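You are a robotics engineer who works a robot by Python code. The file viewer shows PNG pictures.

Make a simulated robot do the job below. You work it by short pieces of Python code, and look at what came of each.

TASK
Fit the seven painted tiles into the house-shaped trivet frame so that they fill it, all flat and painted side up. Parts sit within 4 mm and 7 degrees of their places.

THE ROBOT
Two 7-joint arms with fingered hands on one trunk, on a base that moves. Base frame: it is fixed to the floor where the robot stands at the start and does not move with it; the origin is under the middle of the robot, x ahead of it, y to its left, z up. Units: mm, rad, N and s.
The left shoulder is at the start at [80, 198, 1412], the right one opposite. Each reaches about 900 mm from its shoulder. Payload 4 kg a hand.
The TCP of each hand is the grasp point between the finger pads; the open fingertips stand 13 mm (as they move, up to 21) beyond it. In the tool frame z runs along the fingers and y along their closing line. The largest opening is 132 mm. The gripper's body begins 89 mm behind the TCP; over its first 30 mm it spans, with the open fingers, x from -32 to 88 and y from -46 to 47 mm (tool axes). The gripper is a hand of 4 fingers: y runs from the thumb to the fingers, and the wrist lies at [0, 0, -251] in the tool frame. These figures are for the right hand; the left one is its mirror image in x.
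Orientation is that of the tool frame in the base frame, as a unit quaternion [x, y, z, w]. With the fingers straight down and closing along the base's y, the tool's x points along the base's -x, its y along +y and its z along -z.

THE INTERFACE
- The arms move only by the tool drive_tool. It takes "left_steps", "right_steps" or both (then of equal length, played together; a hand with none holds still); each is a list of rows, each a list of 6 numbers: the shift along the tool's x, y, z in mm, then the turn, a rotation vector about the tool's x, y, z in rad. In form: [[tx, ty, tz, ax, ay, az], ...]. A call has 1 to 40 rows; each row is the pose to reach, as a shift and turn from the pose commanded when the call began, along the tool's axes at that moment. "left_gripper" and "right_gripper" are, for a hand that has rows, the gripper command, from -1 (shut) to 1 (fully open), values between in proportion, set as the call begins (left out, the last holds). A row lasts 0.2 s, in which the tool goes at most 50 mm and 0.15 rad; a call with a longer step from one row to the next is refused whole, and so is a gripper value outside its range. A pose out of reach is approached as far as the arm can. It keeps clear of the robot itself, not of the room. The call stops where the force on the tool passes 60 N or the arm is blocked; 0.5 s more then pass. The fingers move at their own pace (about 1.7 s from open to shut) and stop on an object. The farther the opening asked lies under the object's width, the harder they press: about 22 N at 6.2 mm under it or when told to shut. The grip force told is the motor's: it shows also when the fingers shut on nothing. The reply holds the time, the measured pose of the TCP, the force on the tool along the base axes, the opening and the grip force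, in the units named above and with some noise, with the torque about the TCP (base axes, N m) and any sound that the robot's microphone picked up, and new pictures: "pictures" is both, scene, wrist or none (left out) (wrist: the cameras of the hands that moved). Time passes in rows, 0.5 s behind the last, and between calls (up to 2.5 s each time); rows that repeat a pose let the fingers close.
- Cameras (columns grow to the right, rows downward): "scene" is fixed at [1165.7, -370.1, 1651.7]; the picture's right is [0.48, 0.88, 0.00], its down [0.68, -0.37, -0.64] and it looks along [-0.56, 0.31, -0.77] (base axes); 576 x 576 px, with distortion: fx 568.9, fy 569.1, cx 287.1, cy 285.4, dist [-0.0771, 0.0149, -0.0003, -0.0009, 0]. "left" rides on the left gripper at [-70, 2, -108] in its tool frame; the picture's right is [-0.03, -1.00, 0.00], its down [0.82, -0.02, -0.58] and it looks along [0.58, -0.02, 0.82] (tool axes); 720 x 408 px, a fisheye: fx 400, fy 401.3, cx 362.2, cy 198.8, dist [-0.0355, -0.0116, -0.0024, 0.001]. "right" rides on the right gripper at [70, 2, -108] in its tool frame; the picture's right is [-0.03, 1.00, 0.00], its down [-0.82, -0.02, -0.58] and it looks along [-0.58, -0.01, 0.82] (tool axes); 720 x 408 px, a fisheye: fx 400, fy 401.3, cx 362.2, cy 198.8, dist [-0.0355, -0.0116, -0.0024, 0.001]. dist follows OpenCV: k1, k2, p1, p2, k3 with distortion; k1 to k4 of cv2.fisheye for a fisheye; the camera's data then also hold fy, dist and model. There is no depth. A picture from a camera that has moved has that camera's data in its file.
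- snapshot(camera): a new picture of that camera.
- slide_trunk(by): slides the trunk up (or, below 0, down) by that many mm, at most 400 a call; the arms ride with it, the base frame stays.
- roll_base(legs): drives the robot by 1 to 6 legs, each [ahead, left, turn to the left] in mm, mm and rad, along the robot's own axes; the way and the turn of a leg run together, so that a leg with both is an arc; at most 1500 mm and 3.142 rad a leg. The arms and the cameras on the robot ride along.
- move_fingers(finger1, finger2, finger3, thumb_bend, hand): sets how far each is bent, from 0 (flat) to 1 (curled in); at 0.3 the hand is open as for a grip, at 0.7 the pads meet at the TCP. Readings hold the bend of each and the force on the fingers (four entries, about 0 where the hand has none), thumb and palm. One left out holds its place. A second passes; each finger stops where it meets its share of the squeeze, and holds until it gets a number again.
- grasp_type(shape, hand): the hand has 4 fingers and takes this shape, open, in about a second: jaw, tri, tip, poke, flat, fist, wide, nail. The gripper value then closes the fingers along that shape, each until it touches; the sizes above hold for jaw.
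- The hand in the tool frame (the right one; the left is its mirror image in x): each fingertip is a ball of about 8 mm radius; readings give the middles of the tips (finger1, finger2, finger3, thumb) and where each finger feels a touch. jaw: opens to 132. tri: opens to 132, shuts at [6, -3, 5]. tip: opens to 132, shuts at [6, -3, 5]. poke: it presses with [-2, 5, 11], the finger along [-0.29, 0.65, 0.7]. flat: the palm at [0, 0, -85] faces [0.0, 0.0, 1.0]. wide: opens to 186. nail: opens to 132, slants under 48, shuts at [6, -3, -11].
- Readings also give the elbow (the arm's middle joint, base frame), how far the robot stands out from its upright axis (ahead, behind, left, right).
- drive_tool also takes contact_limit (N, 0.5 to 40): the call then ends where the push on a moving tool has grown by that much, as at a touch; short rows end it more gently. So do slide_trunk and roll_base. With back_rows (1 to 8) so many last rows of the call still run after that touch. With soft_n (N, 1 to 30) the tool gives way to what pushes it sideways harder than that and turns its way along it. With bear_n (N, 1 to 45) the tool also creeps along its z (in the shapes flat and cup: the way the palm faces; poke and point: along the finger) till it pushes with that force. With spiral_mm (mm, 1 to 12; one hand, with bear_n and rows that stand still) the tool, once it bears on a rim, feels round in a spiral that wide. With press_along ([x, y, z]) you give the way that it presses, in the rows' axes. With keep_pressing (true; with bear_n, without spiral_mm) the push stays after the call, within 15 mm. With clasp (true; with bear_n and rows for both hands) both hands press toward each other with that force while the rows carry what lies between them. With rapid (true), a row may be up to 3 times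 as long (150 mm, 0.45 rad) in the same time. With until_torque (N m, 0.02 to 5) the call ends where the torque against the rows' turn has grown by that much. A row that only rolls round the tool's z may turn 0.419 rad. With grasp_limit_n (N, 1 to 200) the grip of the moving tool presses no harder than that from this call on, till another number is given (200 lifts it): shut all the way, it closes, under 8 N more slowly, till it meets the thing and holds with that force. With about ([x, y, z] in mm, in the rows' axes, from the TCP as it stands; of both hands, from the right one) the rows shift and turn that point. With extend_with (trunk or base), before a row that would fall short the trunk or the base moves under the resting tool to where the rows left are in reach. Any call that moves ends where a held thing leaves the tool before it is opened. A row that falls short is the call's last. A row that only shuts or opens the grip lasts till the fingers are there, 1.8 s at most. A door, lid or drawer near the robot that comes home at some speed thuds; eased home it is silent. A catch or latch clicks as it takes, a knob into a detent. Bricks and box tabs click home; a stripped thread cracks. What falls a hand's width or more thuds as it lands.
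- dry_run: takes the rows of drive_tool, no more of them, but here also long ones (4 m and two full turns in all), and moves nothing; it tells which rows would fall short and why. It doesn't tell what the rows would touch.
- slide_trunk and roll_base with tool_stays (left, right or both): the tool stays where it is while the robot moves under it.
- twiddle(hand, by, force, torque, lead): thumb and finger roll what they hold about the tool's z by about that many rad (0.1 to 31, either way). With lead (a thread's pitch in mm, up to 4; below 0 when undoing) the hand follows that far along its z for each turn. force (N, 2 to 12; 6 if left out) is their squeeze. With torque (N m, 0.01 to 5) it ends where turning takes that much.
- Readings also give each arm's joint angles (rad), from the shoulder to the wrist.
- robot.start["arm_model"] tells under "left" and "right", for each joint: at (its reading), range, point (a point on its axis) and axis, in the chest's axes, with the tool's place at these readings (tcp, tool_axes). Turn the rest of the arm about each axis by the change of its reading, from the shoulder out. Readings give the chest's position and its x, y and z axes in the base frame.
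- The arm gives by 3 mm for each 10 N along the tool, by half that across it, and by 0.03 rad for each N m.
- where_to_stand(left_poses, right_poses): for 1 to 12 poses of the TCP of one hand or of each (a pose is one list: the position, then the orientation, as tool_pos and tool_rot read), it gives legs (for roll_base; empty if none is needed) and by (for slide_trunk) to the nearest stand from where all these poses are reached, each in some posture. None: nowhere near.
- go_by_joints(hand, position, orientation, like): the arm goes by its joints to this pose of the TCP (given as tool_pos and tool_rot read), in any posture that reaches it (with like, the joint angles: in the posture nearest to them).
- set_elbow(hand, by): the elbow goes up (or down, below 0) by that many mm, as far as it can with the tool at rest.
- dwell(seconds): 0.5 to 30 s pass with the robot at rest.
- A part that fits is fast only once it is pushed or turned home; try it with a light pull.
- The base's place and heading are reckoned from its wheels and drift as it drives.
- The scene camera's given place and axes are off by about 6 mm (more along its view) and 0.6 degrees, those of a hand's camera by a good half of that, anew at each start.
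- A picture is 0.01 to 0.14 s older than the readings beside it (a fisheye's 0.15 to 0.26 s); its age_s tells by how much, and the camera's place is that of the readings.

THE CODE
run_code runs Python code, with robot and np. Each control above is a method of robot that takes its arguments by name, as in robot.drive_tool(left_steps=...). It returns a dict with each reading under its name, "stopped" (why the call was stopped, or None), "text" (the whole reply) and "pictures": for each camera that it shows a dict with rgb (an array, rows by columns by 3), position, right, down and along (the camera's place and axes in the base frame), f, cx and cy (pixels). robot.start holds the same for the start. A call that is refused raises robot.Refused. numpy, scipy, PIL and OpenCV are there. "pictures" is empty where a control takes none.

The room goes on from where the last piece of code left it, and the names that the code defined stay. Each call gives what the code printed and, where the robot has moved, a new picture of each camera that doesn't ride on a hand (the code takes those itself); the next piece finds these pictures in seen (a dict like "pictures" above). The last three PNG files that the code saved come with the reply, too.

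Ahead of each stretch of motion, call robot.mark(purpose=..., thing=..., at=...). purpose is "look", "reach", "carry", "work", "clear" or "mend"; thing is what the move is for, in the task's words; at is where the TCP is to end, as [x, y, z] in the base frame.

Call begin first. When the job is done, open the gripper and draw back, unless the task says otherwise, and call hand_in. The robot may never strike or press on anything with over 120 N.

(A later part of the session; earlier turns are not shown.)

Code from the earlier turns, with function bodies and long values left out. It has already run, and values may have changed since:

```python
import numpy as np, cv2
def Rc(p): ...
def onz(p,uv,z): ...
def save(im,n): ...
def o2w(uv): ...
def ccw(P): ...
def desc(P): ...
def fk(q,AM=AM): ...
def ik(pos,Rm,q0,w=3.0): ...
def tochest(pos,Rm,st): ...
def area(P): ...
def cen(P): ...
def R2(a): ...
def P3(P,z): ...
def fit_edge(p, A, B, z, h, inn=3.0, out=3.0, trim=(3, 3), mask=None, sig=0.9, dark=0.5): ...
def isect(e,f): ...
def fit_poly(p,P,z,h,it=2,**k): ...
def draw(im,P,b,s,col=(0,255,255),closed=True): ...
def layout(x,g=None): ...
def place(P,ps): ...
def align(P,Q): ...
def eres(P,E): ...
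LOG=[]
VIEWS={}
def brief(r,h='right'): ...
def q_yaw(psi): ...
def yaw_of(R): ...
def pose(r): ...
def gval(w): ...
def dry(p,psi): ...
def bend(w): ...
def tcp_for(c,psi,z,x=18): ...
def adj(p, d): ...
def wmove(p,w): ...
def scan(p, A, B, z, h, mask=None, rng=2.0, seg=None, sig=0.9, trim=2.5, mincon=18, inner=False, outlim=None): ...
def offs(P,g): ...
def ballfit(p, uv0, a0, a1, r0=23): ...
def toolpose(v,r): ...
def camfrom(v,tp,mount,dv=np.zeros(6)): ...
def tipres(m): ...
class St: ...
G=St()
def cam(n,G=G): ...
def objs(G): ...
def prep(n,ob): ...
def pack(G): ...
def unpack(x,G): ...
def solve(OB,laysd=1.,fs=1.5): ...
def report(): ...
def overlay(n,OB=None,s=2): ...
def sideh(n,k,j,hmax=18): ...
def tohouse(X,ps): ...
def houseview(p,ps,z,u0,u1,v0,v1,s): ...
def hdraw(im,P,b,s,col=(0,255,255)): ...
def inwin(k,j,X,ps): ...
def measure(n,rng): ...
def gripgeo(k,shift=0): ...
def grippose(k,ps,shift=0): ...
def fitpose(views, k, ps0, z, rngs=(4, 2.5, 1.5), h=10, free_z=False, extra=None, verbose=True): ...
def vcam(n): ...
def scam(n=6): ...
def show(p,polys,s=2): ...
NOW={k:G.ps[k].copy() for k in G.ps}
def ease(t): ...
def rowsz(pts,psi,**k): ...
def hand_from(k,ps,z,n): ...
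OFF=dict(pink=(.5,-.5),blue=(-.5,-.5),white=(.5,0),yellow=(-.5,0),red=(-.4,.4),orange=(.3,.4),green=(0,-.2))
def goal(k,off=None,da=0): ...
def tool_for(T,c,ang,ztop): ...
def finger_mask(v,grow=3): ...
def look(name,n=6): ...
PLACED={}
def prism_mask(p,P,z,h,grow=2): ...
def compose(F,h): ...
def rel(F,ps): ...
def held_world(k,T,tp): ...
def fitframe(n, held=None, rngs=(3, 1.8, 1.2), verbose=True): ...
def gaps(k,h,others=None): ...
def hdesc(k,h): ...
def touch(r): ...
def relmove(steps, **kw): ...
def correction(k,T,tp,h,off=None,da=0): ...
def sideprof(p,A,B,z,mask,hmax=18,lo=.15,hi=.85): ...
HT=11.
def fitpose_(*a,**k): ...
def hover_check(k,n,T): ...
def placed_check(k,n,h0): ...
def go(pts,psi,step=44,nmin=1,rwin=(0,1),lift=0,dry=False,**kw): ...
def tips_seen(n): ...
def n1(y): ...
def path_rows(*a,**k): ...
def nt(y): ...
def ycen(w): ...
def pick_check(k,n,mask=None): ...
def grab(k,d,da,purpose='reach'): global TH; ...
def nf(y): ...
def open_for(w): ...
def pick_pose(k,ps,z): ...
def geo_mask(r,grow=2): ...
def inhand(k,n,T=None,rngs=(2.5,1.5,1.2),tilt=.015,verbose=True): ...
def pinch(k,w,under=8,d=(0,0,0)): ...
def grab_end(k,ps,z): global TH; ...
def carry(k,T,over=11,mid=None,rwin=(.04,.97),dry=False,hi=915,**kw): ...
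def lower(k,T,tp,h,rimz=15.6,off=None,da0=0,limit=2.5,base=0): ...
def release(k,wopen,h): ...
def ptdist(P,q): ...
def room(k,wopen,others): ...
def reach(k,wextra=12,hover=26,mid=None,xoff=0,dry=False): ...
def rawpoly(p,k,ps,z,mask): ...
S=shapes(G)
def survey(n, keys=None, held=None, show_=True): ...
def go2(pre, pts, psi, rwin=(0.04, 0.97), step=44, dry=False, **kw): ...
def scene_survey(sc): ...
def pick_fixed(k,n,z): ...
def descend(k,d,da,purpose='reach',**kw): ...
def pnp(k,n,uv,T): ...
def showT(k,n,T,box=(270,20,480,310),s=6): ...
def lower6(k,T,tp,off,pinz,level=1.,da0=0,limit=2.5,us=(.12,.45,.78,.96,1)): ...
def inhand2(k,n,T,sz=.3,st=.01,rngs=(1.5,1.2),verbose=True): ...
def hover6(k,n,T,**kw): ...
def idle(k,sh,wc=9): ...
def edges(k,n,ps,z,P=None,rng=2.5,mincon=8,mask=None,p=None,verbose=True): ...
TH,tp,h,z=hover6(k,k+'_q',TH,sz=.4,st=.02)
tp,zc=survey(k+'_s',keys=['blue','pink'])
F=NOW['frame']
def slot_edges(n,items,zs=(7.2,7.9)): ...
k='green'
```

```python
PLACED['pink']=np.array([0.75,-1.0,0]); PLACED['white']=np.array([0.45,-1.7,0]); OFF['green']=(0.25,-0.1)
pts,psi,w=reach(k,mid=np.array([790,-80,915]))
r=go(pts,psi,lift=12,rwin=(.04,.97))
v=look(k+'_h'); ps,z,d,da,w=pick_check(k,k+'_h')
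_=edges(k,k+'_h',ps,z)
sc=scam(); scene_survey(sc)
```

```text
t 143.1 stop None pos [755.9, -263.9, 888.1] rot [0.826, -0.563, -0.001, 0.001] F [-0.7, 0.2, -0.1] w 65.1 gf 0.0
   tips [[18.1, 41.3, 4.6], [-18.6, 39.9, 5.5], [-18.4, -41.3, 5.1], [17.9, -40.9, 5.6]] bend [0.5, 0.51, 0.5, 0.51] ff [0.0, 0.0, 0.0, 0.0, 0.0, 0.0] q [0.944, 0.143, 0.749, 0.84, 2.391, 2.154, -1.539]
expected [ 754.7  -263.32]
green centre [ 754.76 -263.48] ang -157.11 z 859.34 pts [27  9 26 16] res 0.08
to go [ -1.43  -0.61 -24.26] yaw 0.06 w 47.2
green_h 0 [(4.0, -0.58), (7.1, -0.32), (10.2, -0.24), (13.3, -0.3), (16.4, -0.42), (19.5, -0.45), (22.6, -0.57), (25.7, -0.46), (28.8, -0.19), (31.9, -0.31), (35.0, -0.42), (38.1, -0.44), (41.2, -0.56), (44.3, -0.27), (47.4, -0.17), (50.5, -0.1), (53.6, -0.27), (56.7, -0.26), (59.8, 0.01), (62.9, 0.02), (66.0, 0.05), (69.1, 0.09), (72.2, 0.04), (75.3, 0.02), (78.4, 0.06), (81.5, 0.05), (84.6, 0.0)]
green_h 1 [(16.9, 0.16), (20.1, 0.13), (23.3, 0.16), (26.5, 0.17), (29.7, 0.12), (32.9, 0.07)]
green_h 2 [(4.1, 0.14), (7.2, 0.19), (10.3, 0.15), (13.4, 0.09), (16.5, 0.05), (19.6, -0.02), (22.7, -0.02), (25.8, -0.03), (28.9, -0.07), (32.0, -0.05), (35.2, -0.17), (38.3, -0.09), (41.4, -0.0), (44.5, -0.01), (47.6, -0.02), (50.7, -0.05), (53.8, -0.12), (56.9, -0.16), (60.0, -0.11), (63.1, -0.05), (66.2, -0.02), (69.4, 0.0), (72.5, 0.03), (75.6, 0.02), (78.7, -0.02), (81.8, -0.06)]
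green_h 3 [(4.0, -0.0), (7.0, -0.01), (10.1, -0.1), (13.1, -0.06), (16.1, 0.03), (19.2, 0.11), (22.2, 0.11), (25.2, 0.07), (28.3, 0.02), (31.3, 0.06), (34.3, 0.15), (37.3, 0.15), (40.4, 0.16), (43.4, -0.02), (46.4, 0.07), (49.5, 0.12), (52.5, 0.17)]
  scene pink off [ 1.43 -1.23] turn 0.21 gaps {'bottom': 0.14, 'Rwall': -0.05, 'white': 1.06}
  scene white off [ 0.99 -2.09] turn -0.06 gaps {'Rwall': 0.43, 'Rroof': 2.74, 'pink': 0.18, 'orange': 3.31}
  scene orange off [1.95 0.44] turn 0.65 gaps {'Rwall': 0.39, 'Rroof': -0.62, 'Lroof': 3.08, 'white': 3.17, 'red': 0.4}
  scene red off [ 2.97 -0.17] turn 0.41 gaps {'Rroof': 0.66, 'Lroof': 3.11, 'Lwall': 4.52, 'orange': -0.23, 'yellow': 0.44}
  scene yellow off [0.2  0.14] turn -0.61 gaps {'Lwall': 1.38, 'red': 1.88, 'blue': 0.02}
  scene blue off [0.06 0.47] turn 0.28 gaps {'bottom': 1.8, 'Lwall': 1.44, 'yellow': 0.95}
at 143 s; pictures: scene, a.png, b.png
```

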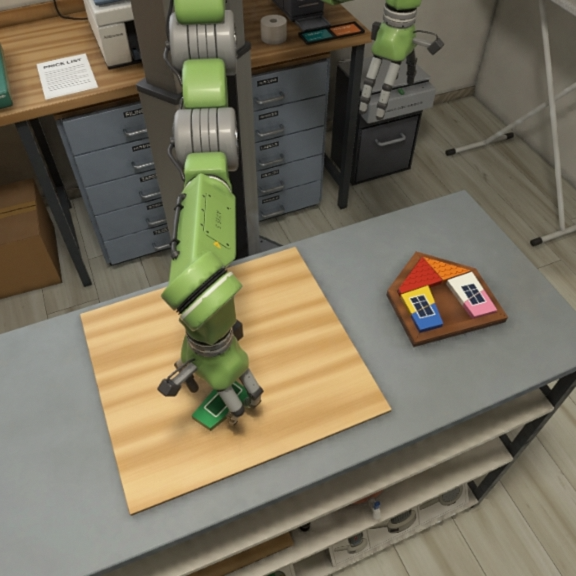

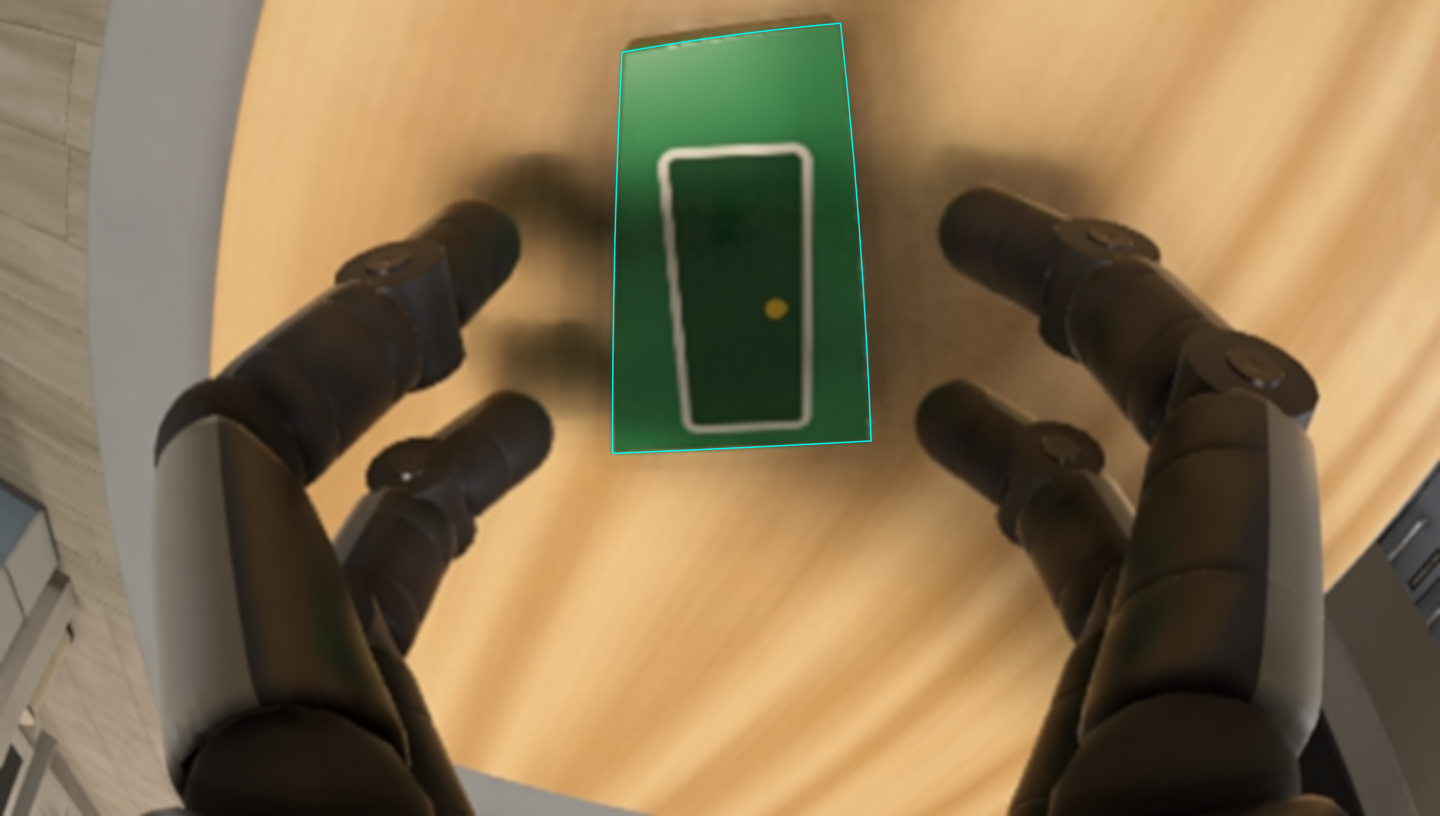

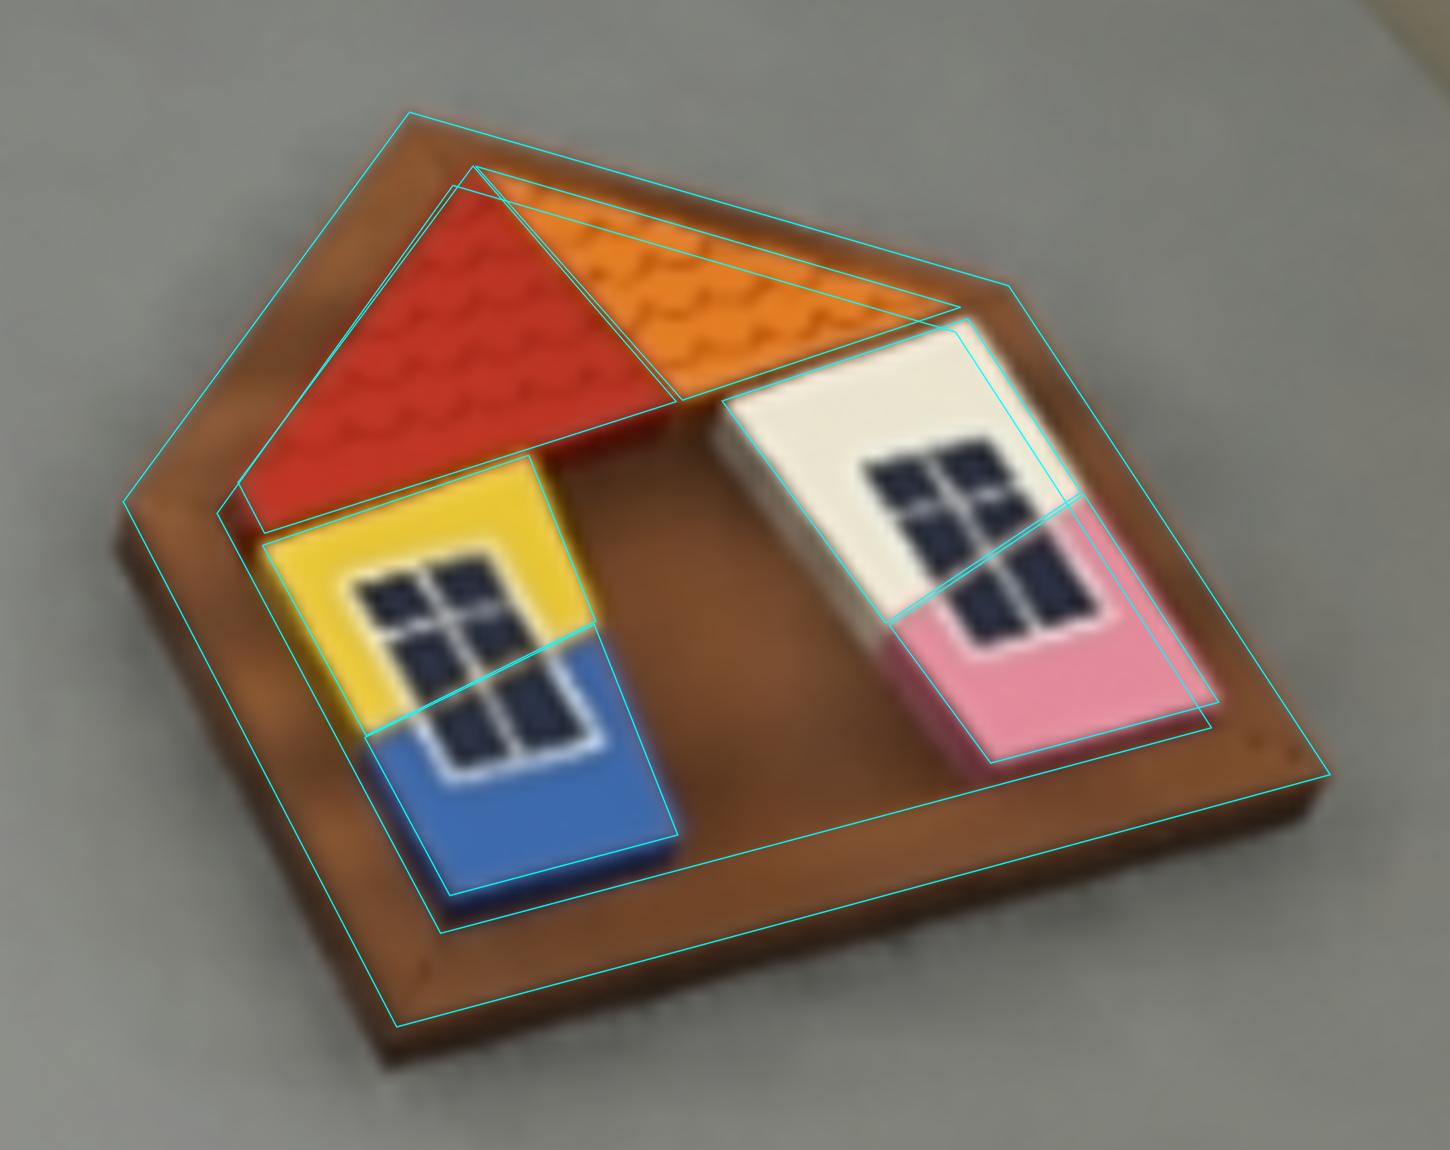

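```python
r=descend(k,d,da,contact_limit=5)
v=look(k+'_d'); out=pick_check(k,k+'_d')
```

```text
t 144.5 stop None pos [755.6, -264.7, 863.8] rot [0.826, -0.563, -0.002, 0.002] F [-0.7, -0.3, 0.4] w 65.1 gf 0.0
   tips [[18.1, 41.3, 4.6], [-18.6, 39.9, 5.5], [-18.4, -41.3, 5.1], [17.9, -40.9, 5.6]] bend [0.5, 0.51, 0.5, 0.51] ff [0.0, 0.0, 0.0, 0.0, 0.0, 0.1] q [0.948, 0.162, 0.682, 0.831, 2.44, 2.07, -1.494]
[]
expected [ 754.7  -263.32]
green centre [ 754.45 -263.4 ] ang -157.16 z 856.94 pts [27 10 26 17] res 0.09
to go [-0.7  -0.15 -2.07] yaw 0.03 w 47.2
at 144 s; pictures: scene, a.png
```

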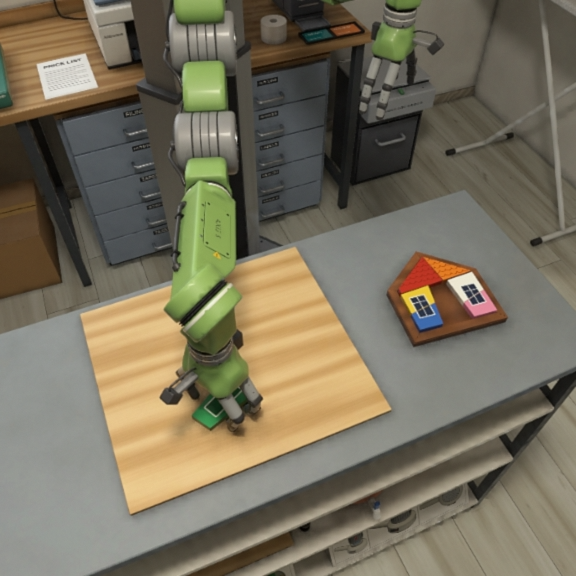

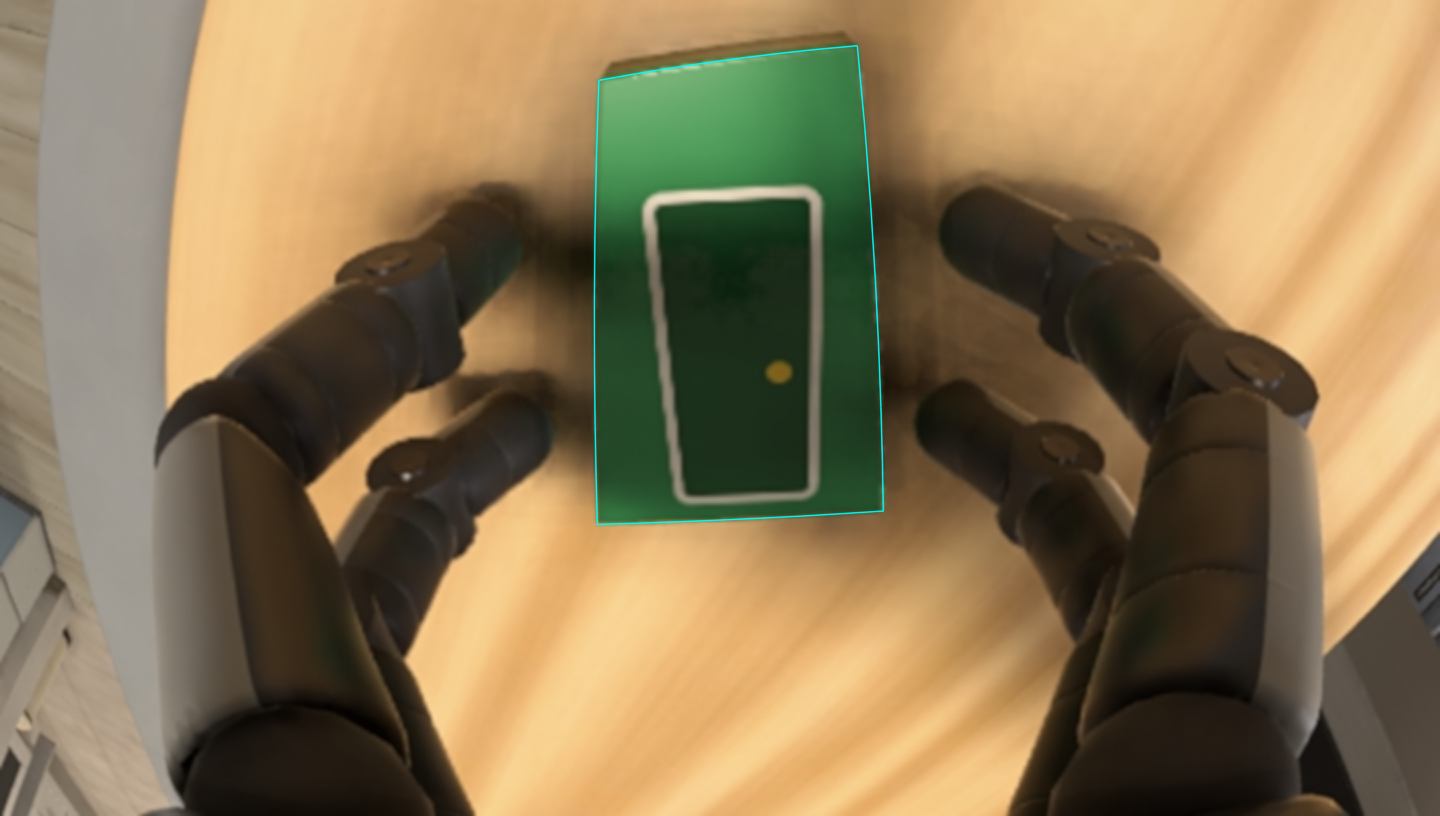

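```python
v=look(k+'_d',10); out=pick_check(k,k+'_d'); print(toolpose(*VIEWS[k+'_d'])[0], pose(LOG[-1])[0], v['position'],v['possd'],v['age_s'])
T0=hand_from(k,out[0],out[1],k+'_d'); T_=inhand(k,k+'_d',T0,tilt=.05)
print(toolpose(*VIEWS[k+'_h'])[0],pose(VIEWS[k+'_h'][1])[0])
_=edges(k,k+'_d',out[0],out[1])
```

```text
expected [ 754.7  -263.32]
green centre [ 754.45 -263.39] ang -157.16 z 856.93 pts [27 10 26 17] res 0.08
to go [-0.7  -0.14 -2.07] yaw 0.03 w 47.2
[ 755.50356465 -264.07934443  863.10715835] [ 755.6 -264.7  863.8] [ 779.5 -329.4  970.3] [0.00000000e+00 5.68434189e-14 0.00000000e+00] 0.214
green in hand: centre [-0.78  0.71  6.49] tilt deg [0.7 0. ] u-axis 1.47 pts [27 10 26 17] res 0.08
[ 756.53751193 -263.69556298  887.70110846] [ 755.9 -263.9  888.1]
green_d 0 [(4.0, -0.41), (7.1, -0.25), (10.2, -0.1), (13.3, -0.07), (16.4, -0.19), (19.5, -0.1), (22.6, -0.31), (25.7, 0.16), (28.8, 0.44), (31.9, 0.34), (35.0, 0.0), (38.1, -0.0), (41.2, -0.09), (44.3, -0.49), (47.4, -0.52), (50.5, -0.33), (53.6, -0.2), (56.7, -0.07), (59.8, -0.0), (62.9, -0.13), (66.0, -0.18), (69.1, -0.08), (72.2, 0.02), (75.3, 0.09), (78.4, 0.07), (81.5, -0.05), (84.6, -0.02)]
green_d 1 [(4.1, 0.39), (7.3, 0.44), (10.5, 0.43), (13.7, 0.41), (16.9, 0.36), (20.1, 0.39), (23.3, 0.37), (26.5, 0.37), (29.7, 0.35), (32.9, 0.32)]
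green_d 2 [(4.1, 0.08), (7.2, 0.03), (10.3, 0.06), (13.4, -0.04), (16.5, -0.01), (19.6, -0.06), (22.7, -0.06), (25.8, -0.01), (28.9, 0.05), (32.0, 0.16), (35.2, -0.36), (38.3, -0.15), (41.4, 0.09), (44.5, -0.01), (47.6, -0.12), (50.7, -0.17), (53.8, -0.2), (56.9, -0.22), (60.0, -0.14), (63.1, -0.22), (66.2, -0.07), (69.4, -0.01), (72.5, -0.01), (75.6, -0.01), (78.7, -0.0), (81.8, -0.0)]
green_d 3 [(4.0, -0.05), (7.0, 0.08), (10.1, 0.03), (13.1, -0.1), (16.1, -0.11), (19.2, -0.02), (22.2, 0.1), (25.2, 0.1), (28.3, 0.1), (31.3, -0.03), (34.3, 0.02), (37.3, 0.1), (40.4, 0.15), (43.4, 0.11), (46.4, 0.11), (49.5, 0.11), (52.5, 0.16)]
at 144 s; pictures: a.png
```

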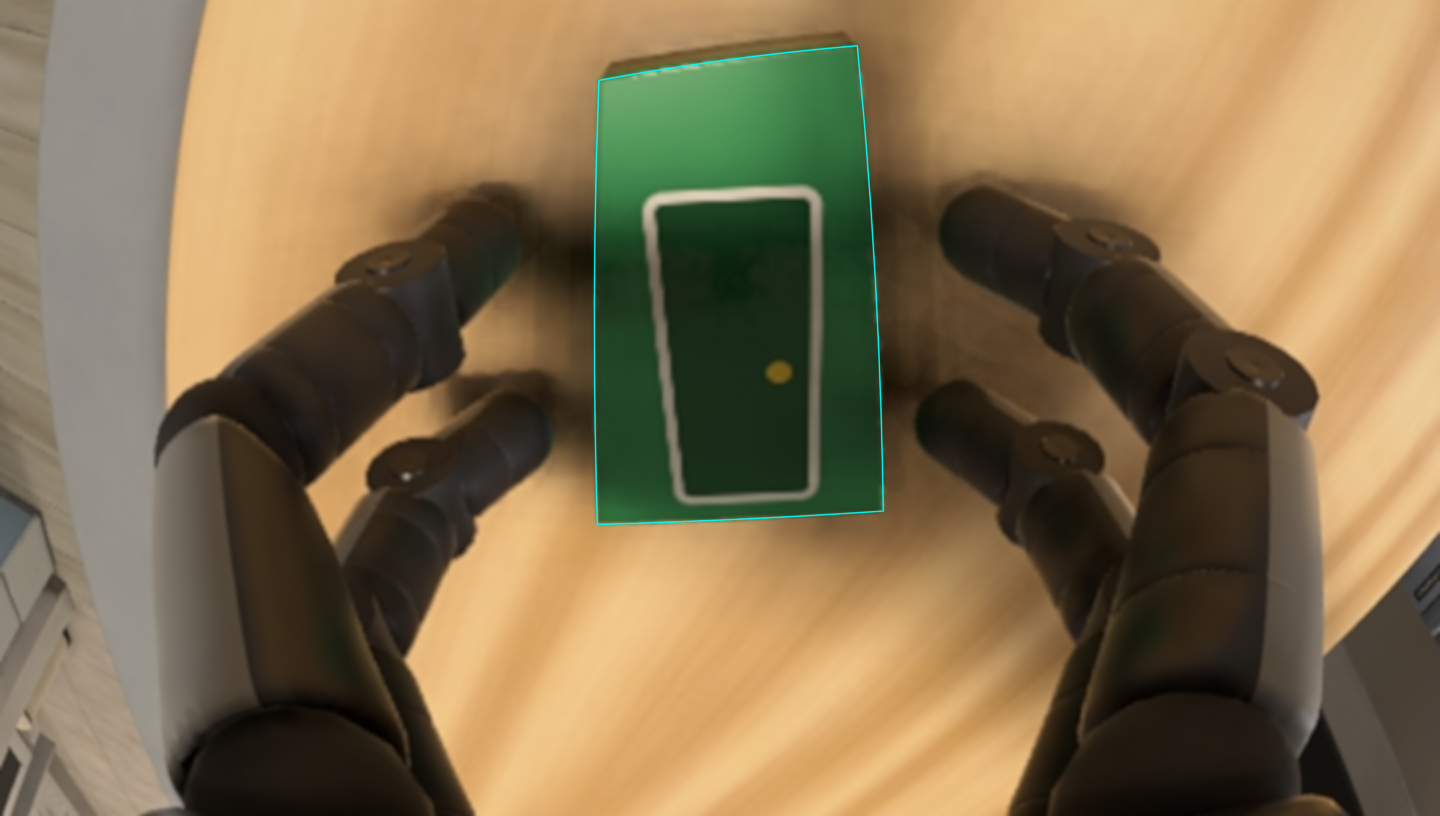

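```python
r=robot.dwell(seconds=.5); brief(r)
v=look(k+'_d',8); out=pick_check(k,k+'_d'); print(toolpose(*VIEWS[k+'_d'])[0])
```

```text
t 145.0 stop None pos [755.5, -264.6, 864.1] rot [0.826, -0.563, 0.0, 0.002] F [-0.5, -0.6, 0.4] w 65.1 gf 0.0
   tips [[18.1, 41.3, 4.6], [-18.6, 39.9, 5.5], [-18.4, -41.3, 5.1], [17.9, -40.9, 5.6]] bend [0.5, 0.51, 0.5, 0.51] ff [0.0, 0.0, 0.0, 0.1, 0.0, 0.0] q [0.948, 0.162, 0.682, 0.833, 2.44, 2.07, -1.494]
expected [ 754.7  -263.32]
green centre [ 754.5  -262.85] ang -157.21 z 858.99 pts [27 10 26 17] res 0.09
to go [-0.55  0.31 -0.29] yaw -0.02 w 47.2
[ 755.40405503 -263.99481975  863.38632091]
at 145 s; pictures: scene, a.png
```

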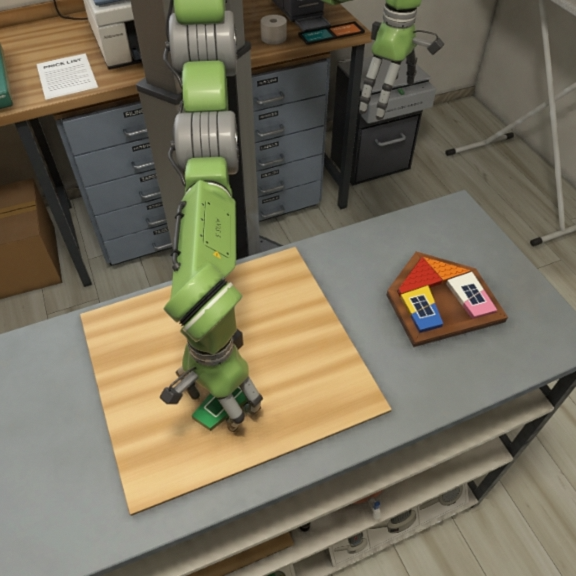

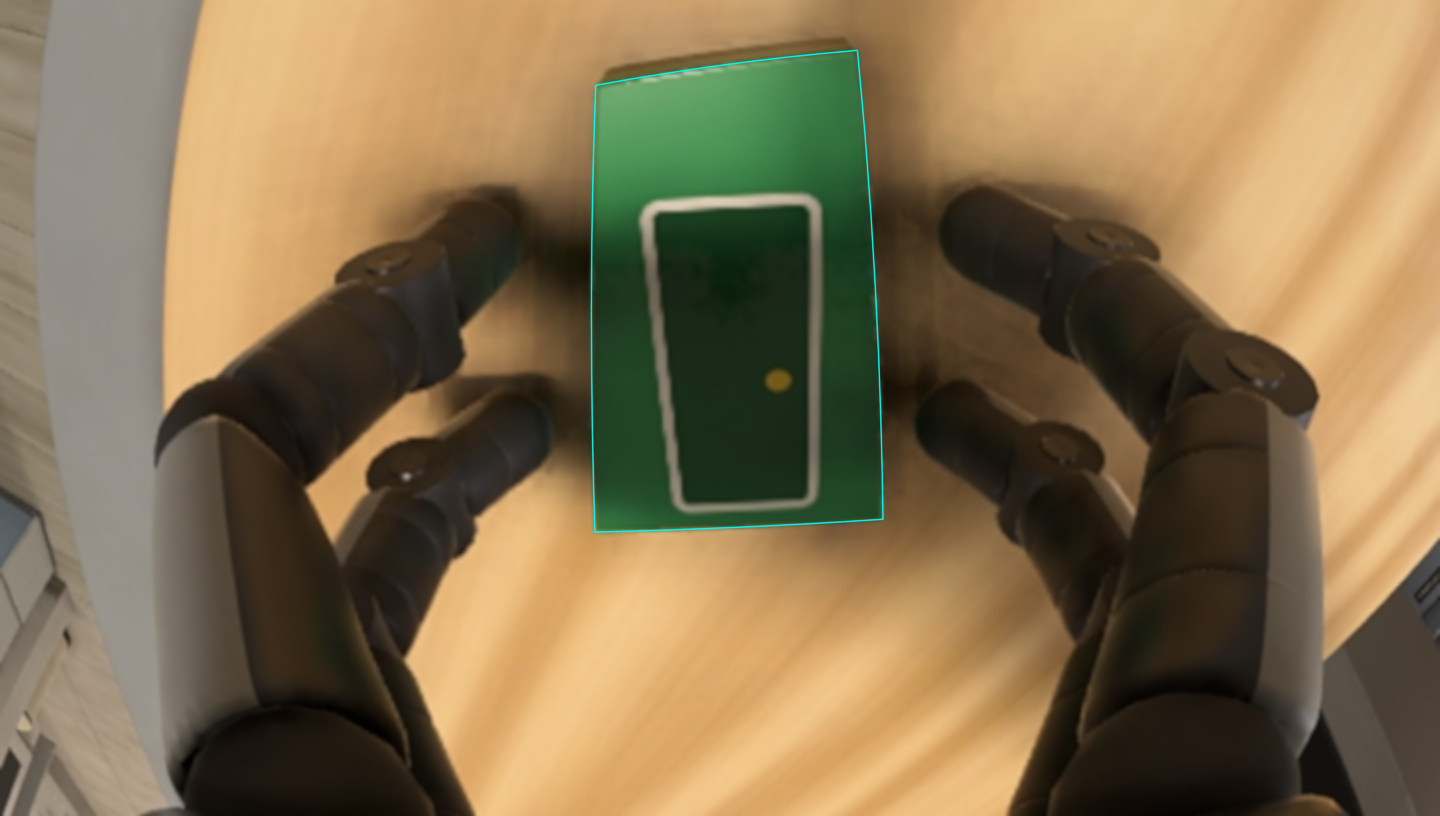

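```python
ps,z,d,da,w=out
r=robot.drive_tool(right_steps=[[0,0,0,0,0,0]]*5,right_gripper=gval(36),grasp_limit_n=16); brief(r); print(touch(r))
v=look(k+'_g'); T0=hand_from(k,ps,z,k+'_d'); print(T0[1]); TH=inhand2(k,k+'_g',T0,sz=.6,st=.03)
p=vcam(k+'_g'); ps_,z_,_=held_world(k,TH,toolpose(*VIEWS[k+'_g'])); save(255*(show(p,[(place(S[k],ps_),z_)])/255.)**.7,'a.png')
carry(k,TH,mid=np.array([785,-60,915]),over=14,dry=True)
```

```text
t 146.8 stop None pos [755.5, -264.6, 863.8] rot [0.826, -0.563, -0.001, 0.001] F [-0.4, 0.4, 0.3] w 44.9 gf 15.7
   tips [[17.9, 26.3, 4.4], [-17.7, 30.0, 3.7], [-18.3, -30.9, 4.7], [17.4, -27.5, 4.7]] bend [0.59, 0.57, 0.56, 0.57] ff [10.3, 13.0, 13.3, 0.0, 9.7, 0.1] q [0.948, 0.161, 0.684, 0.834, 2.44, 2.07, -1.494]
['right_touch: [[18.7, 20.4, 4.0], [-18.9, 25.0, 3.7], [-19.5, -25.9, 4.8], [17.9, -21.7, 3.9]]']
[-1.3944285   0.41055525  4.39448416]
green in hand: centre [-1.85 -0.6   4.12] tilt deg [ 0.8 -0.4] u-axis 1.48 pts [12 10 11 17] res 0.07
23 every row is in reach [[756.0, -265.0, 869.0], [756.0, -262.0, 879.0], [758.0, -247.0, 891.0], [760.0, -222.0, 900.0], [763.0, -196.0, 905.0], [765.0, -170.0, 909.0], [766.0, -144.0, 912.0], [768.0, -118.0, 914.0], [769.0, -92.0, 915.0], [770.0, -65.0, 916.0], [771.0, -39.0, 917.0], [771.0, -13.0, 917.0], [772.0, 14.0, 917.0], [772.0, 40.0, 917.0], [771.0, 66.0, 915.0], [771.0, 93.0, 914.0], [770.0, 119.0, 910.0], [769.0, 145.0, 905.0], [768.0, 161.0, 898.0], [768.0, 169.0, 890.0], [768.0, 170.0, 887.0], [768.0, 170.0, 887.0], [768.0, 170.0, 886.0]]
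at 147 s; pictures: scene, a.png
```

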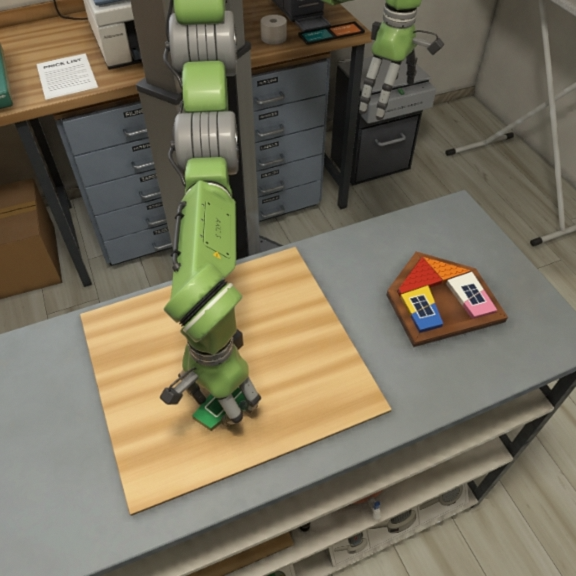

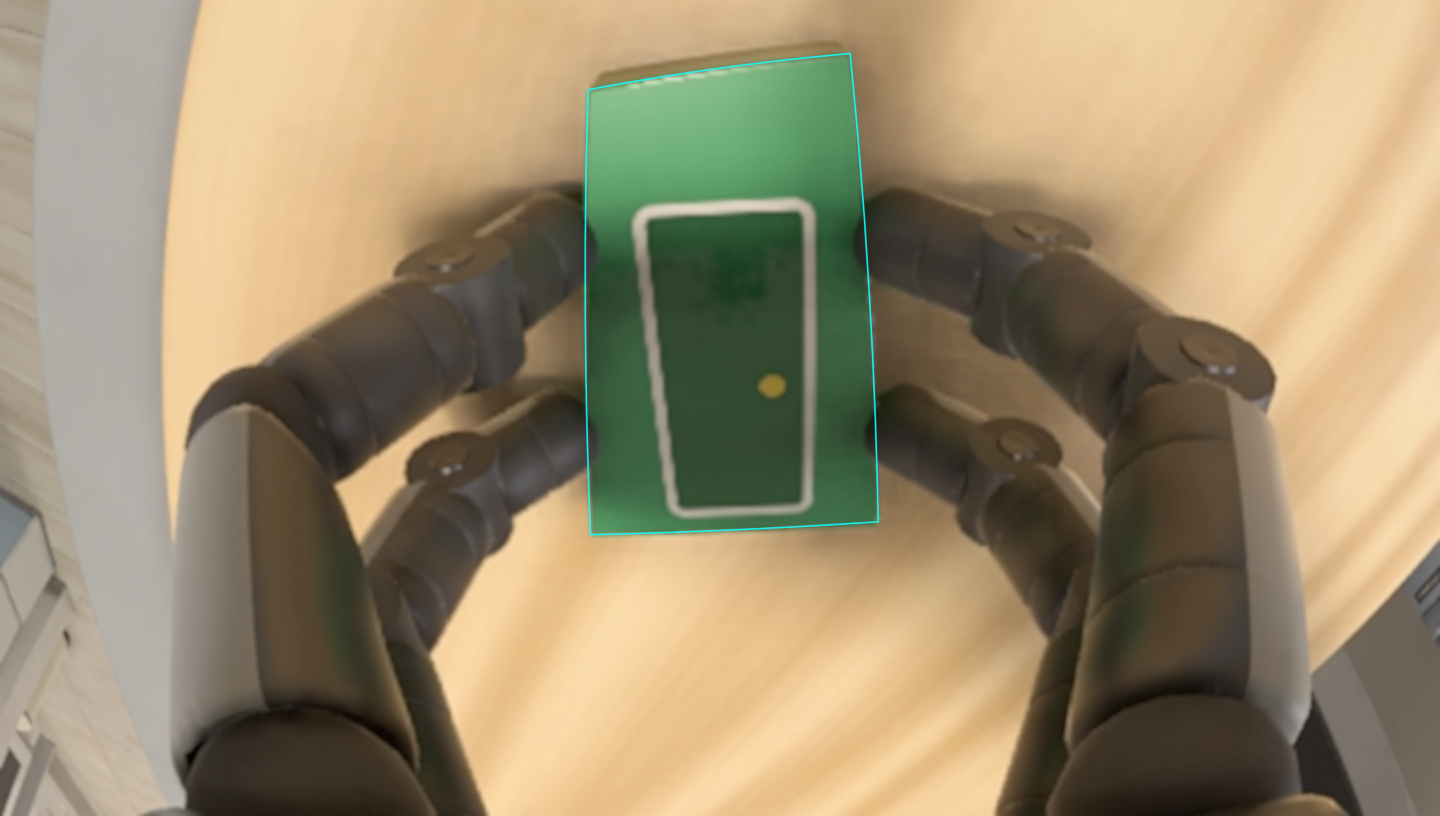

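```python
r=carry(k,TH,mid=np.array([785,-60,915]),over=13)
v=look(k+'_p'); TH,tp,h,z=hover6(k,k+'_p',TH,sz=.5,st=.02)
```

```text
t 151.4 stop None pos [767.4, 171.2, 886.3] rot [0.112, 0.994, 0.0, 0.0] F [-0.1, -0.1, -1.1] w 44.9 gf 16.2
   tips [[17.9, 26.3, 4.4], [-17.7, 30.0, 3.7], [-18.3, -30.9, 4.7], [18.1, -26.3, 3.5]] bend [0.59, 0.57, 0.56, 0.57] ff [10.1, 13.1, 13.4, 0.0, 9.8, 0.1] q [0.042, 0.431, 0.255, 1.096, 2.347, 2.225, 1.485]
['right_touch: [[18.0, 21.0, 4.3], [-18.5, 24.9, 4.3], [-19.4, -26.1, 5.0], [17.9, -21.6, 3.9]]']
green in hand: centre [-2.04 -0.6   4.  ] tilt deg [ 0.7 -0.2] u-axis 1.57 pts [12  8 11 17] res 0.06
frame fit: shift [-0.93 -0.12 -0.29] rot deg [-0.03  0.03  0.12] {'o0': 4, 'o1': 18, 'o3': 2, 'o4': 17} res 0.03
green off [1.19 1.26] turn 0.25 gaps {'bottom': 2.59, 'pink': 0.48, 'white': 0.25, 'orange': -0.08, 'red': 0.05, 'yellow': 2.13, 'blue': 2.6} bottom over rim 13.22 tilt [-0.7 -0. ] pinch over rim 28.22
at 151 s; pictures: scene, a.png
```

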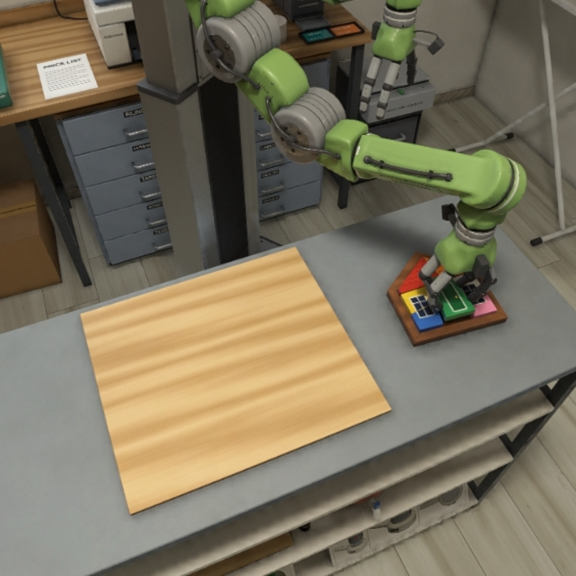

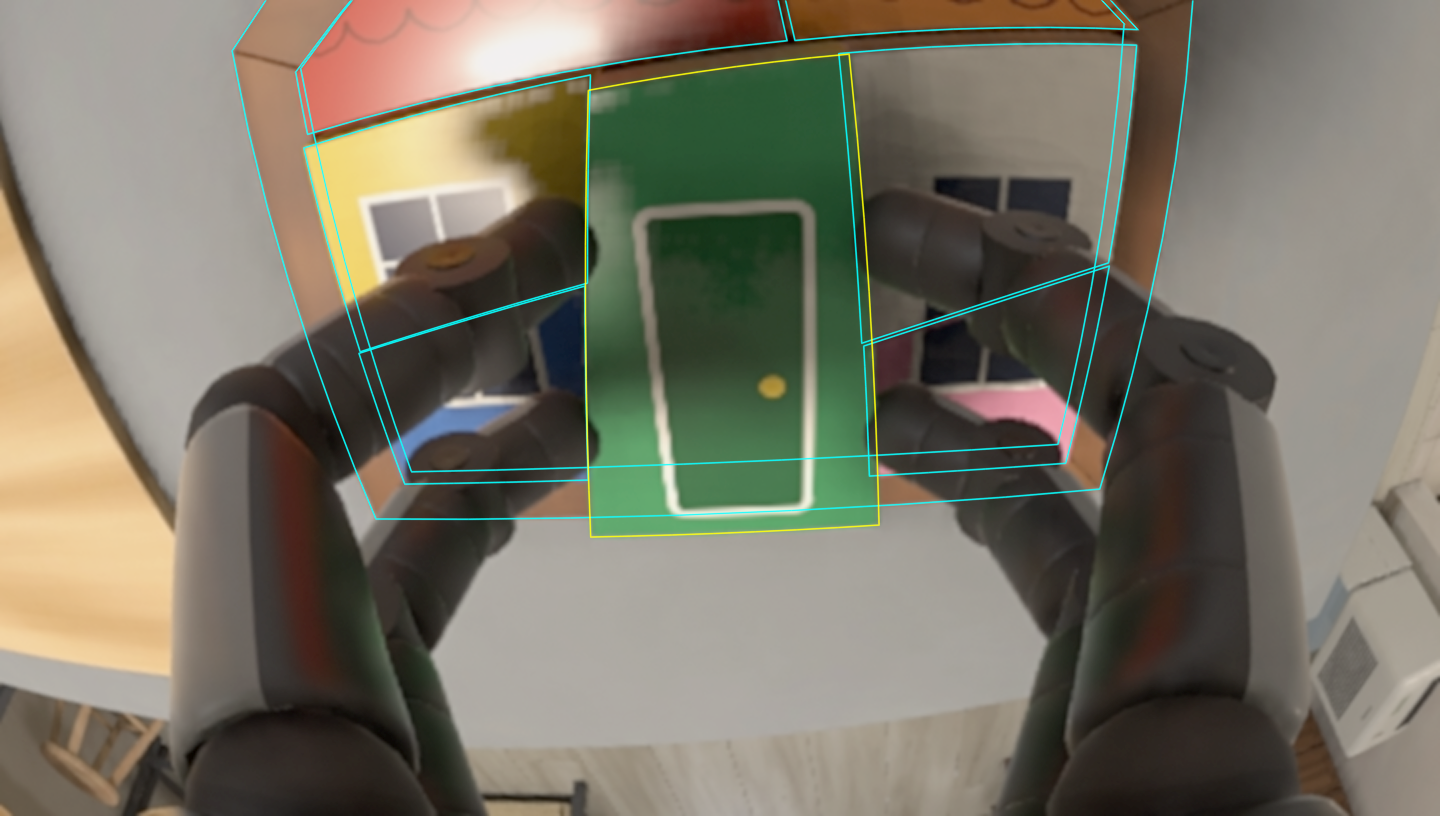

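```python
def resid(n,tp,T,items):
    p=camfrom(VIEWS[n][0],tp,G.m); m=finger_mask(p).copy(); ps_,z_,_=held_world('green',T,tp); m&=prism_mask(p,place(S['green'],ps_),z_,HT,2)
    for kk,j in items:
        z=G.zf+7.45; P=place(S[kk],compose(F,PLACED[kk])); A,B=P[j],P[(j+1)%len(P)]; t=(B-A)/np.linalg.norm(B-A); X=[]
        for uv,sd,e in scan(p,A,B,z,HT,mask=m,rng=1.3,sig=1.,mincon=9): X.append(np.ravel(onz(p,uv,z))[:2])
        if not X: print(kk,j,'none'); continue
        X=np.array(X); print(kk,j,list(zip(((X-A)@t).round(0).tolist(),((X-A)@[t[1],-t[0]]).round(2).tolist())))
ITEMS=[('red',1),('orange',2),('yellow',1),('white',1),('yellow',2),('white',0),('yellow',0),('white',2),('pink',2),('blue',1)]
resid(k+'_p',tp,TH,ITEMS)
p=camfrom(VIEWS[k+'_p'][0],tp,G.m); im=cv2.resize(p['rgb'][0:110,240:480].astype(np.float32),None,fx=6,fy=6,interpolation=cv2.INTER_CUBIC); save(255*(np.clip(im,0,255)/255)**.6,'a.png')
```

```text
red 1 [(23.0, -0.26), (26.0, -0.32), (29.0, -0.3), (32.0, -0.28), (35.0, -0.26), (38.0, -0.27), (41.0, -0.27), (44.0, -0.25), (47.0, -0.23), (51.0, -0.31)]
orange 2 [(13.0, -0.35), (16.0, -0.51), (20.0, -0.45), (23.0, -0.42), (26.0, -0.42), (29.0, -0.39), (32.0, -0.33), (35.0, -0.35), (38.0, -0.4), (41.0, -0.37), (44.0, -0.47), (47.0, -0.44), (51.0, -0.4), (54.0, -0.31), (57.0, -0.21)]
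yellow 1 [(4.0, -0.15), (7.0, -0.17), (10.0, -0.16), (14.0, -0.1), (17.0, -0.06), (20.0, -0.03), (23.0, -0.02), (26.0, -0.01), (29.0, 0.03), (32.0, 0.04), (36.0, 0.05), (39.0, 0.06), (42.0, 0.1), (45.0, 0.11)]
white 1 [(7.0, 0.04), (10.0, 0.03), (13.0, 0.02), (16.0, -0.04), (19.0, -0.11), (22.0, -0.03), (25.0, -0.04), (28.0, -0.13), (31.0, -0.13), (34.0, -0.14), (38.0, -0.06), (41.0, -0.12), (44.0, -0.18), (47.0, -0.24), (50.0, -0.21)]
yellow 2 [(4.0, -0.04), (7.0, -0.03), (11.0, -0.06), (14.0, -0.05), (17.0, -0.04), (20.0, -0.03), (24.0, -0.06), (27.0, -0.01)]
white 0 [(7.0, 0.37), (10.0, 0.32), (14.0, 0.34), (17.0, 0.29), (20.0, 0.32), (23.0, 0.31), (26.0, 0.26), (29.0, 0.25), (33.0, 0.21), (36.0, 0.27), (39.0, 0.19)]
yellow 0 none
white 2 none
pink 2 none
blue 1 none
at 151 s; pictures: a.png
```

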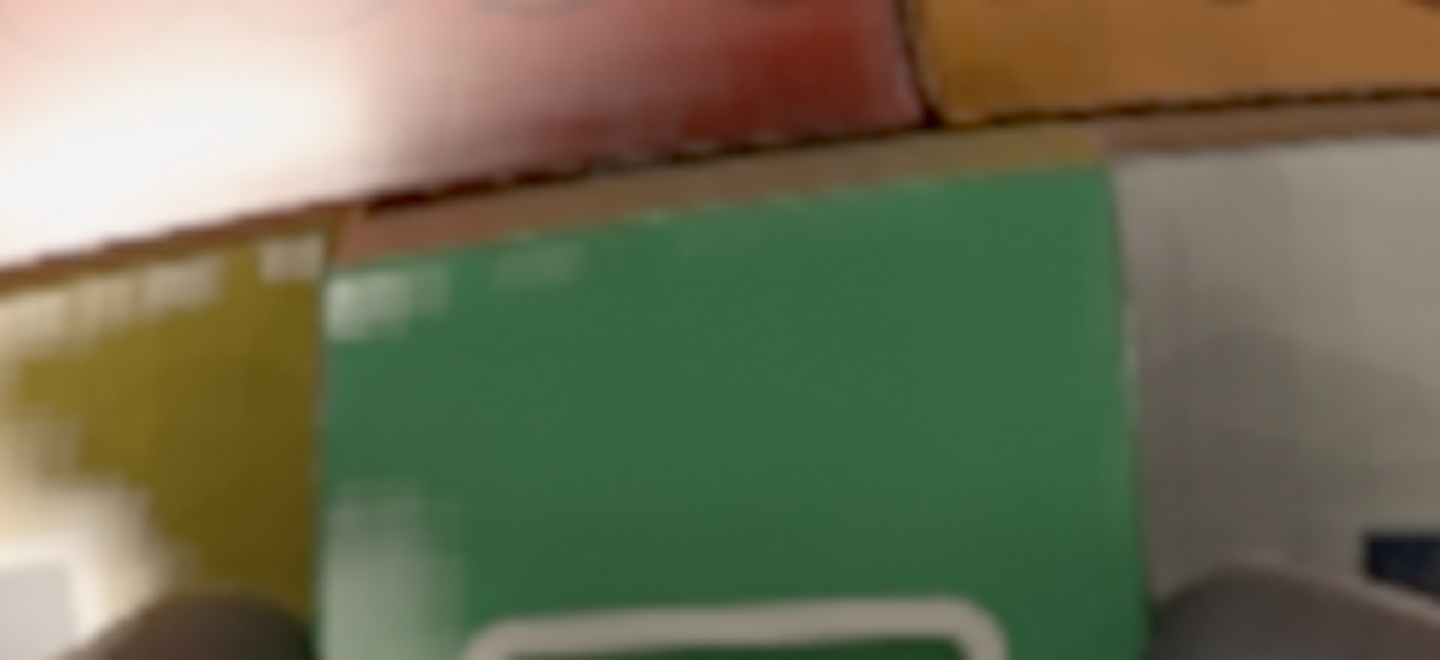

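```python
PLACED['white']=np.array([0.7,-1.7,0]); OFF['green']=(0.35,0.0)
r=lower6(k,TH,tp,off=OFF['green'],pinz=23.6,level=0.,us=(.1,.5,.9,1,1,1))
v=look(k+'_q'); TH,tp,h,z=hover6(k,k+'_q',TH,sz=.5,st=.02)
resid(k+'_q',tp,TH,ITEMS[:6])
```

```text
shift [ 1.07 -1.07 -4.62] turn deg [0.   0.   0.25]
t 152.8 stop None pos [767.5, 170.3, 881.7] rot [0.11, 0.994, 0.0, -0.001] F [0.2, -0.9, -0.1] w 44.9 gf 16.1
   tips [[17.9, 26.3, 4.4], [-17.7, 30.0, 3.7], [-18.3, -30.9, 4.7], [18.1, -26.3, 3.5]] bend [0.59, 0.57, 0.56, 0.57] ff [10.0, 13.0, 13.3, 0.1, 9.8, 0.1] q [0.045, 0.435, 0.243, 1.089, 2.361, 2.204, 1.496]
['right_touch: [[18.3, 20.9, 4.8], [-19.2, 25.6, 4.0], [-19.5, -26.2, 4.9], [18.1, -21.7, 3.8]]']
green in hand: centre [-2.07 -0.61  4.01] tilt deg [ 0.6 -0.2] u-axis 1.58 pts [12  5 11 17] res 0.06
frame fit: shift [-0.57  0.29  0.56] rot deg [-0.01 -0.02  0.02] {'o0': 6, 'o1': 18, 'o3': 2, 'o4': 18} res 0.03
green off [0.45 0.32] turn 0.28 gaps {'bottom': 1.63, 'pink': 1.27, 'white': 1.32, 'orange': 0.77, 'red': 0.91, 'yellow': 1.52, 'blue': 1.99} bottom over rim 8.68 tilt [-0.6 -0.1] pinch over rim 23.69
red 1 [(4.0, -0.03), (7.0, -0.04), (10.0, -0.08), (16.0, -0.13), (20.0, -0.2), (23.0, -0.18), (26.0, -0.19), (29.0, -0.2), (32.0, -0.21), (35.0, -0.21), (38.0, -0.22), (41.0, -0.23), (44.0, -0.18), (47.0, -0.18), (51.0, -0.22)]
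orange 2 [(10.0, -0.33), (13.0, -0.28), (16.0, -0.35), (20.0, -0.3), (23.0, -0.29), (26.0, -0.26), (29.0, -0.31), (32.0, -0.22), (35.0, -0.27), (38.0, -0.29), (41.0, -0.31), (44.0, -0.25), (47.0, -0.27), (51.0, -0.15), (54.0, -0.17), (57.0, -0.04)]
yellow 1 [(4.0, -0.29), (7.0, -0.26), (10.0, -0.23), (14.0, -0.2), (17.0, -0.13), (20.0, -0.1), (23.0, -0.09), (26.0, -0.05), (29.0, -0.07), (32.0, -0.01), (36.0, -0.02), (39.0, -0.01), (42.0, 0.09), (45.0, 0.07)]
white 1 [(7.0, -0.05), (10.0, -0.06), (13.0, -0.04), (16.0, -0.08), (19.0, -0.14), (22.0, -0.2), (25.0, -0.16), (28.0, -0.19), (31.0, -0.28), (34.0, -0.18), (38.0, -0.18), (41.0, -0.19), (44.0, -0.22), (47.0, -0.3), (50.0, -0.2)]
yellow 2 [(4.0, -0.06), (7.0, -0.02), (11.0, -0.05), (14.0, -0.07), (17.0, -0.06), (20.0, -0.09), (24.0, -0.08), (27.0, -0.11)]
white 0 [(4.0, 0.15), (7.0, 0.1), (10.0, 0.13), (14.0, 0.12), (17.0, 0.11), (20.0, 0.06), (23.0, 0.02), (26.0, 0.04), (29.0, -0.0), (33.0, 0.03), (36.0, -0.01), (39.0, 0.01)]
at 153 s; pictures: scene, a.png
```

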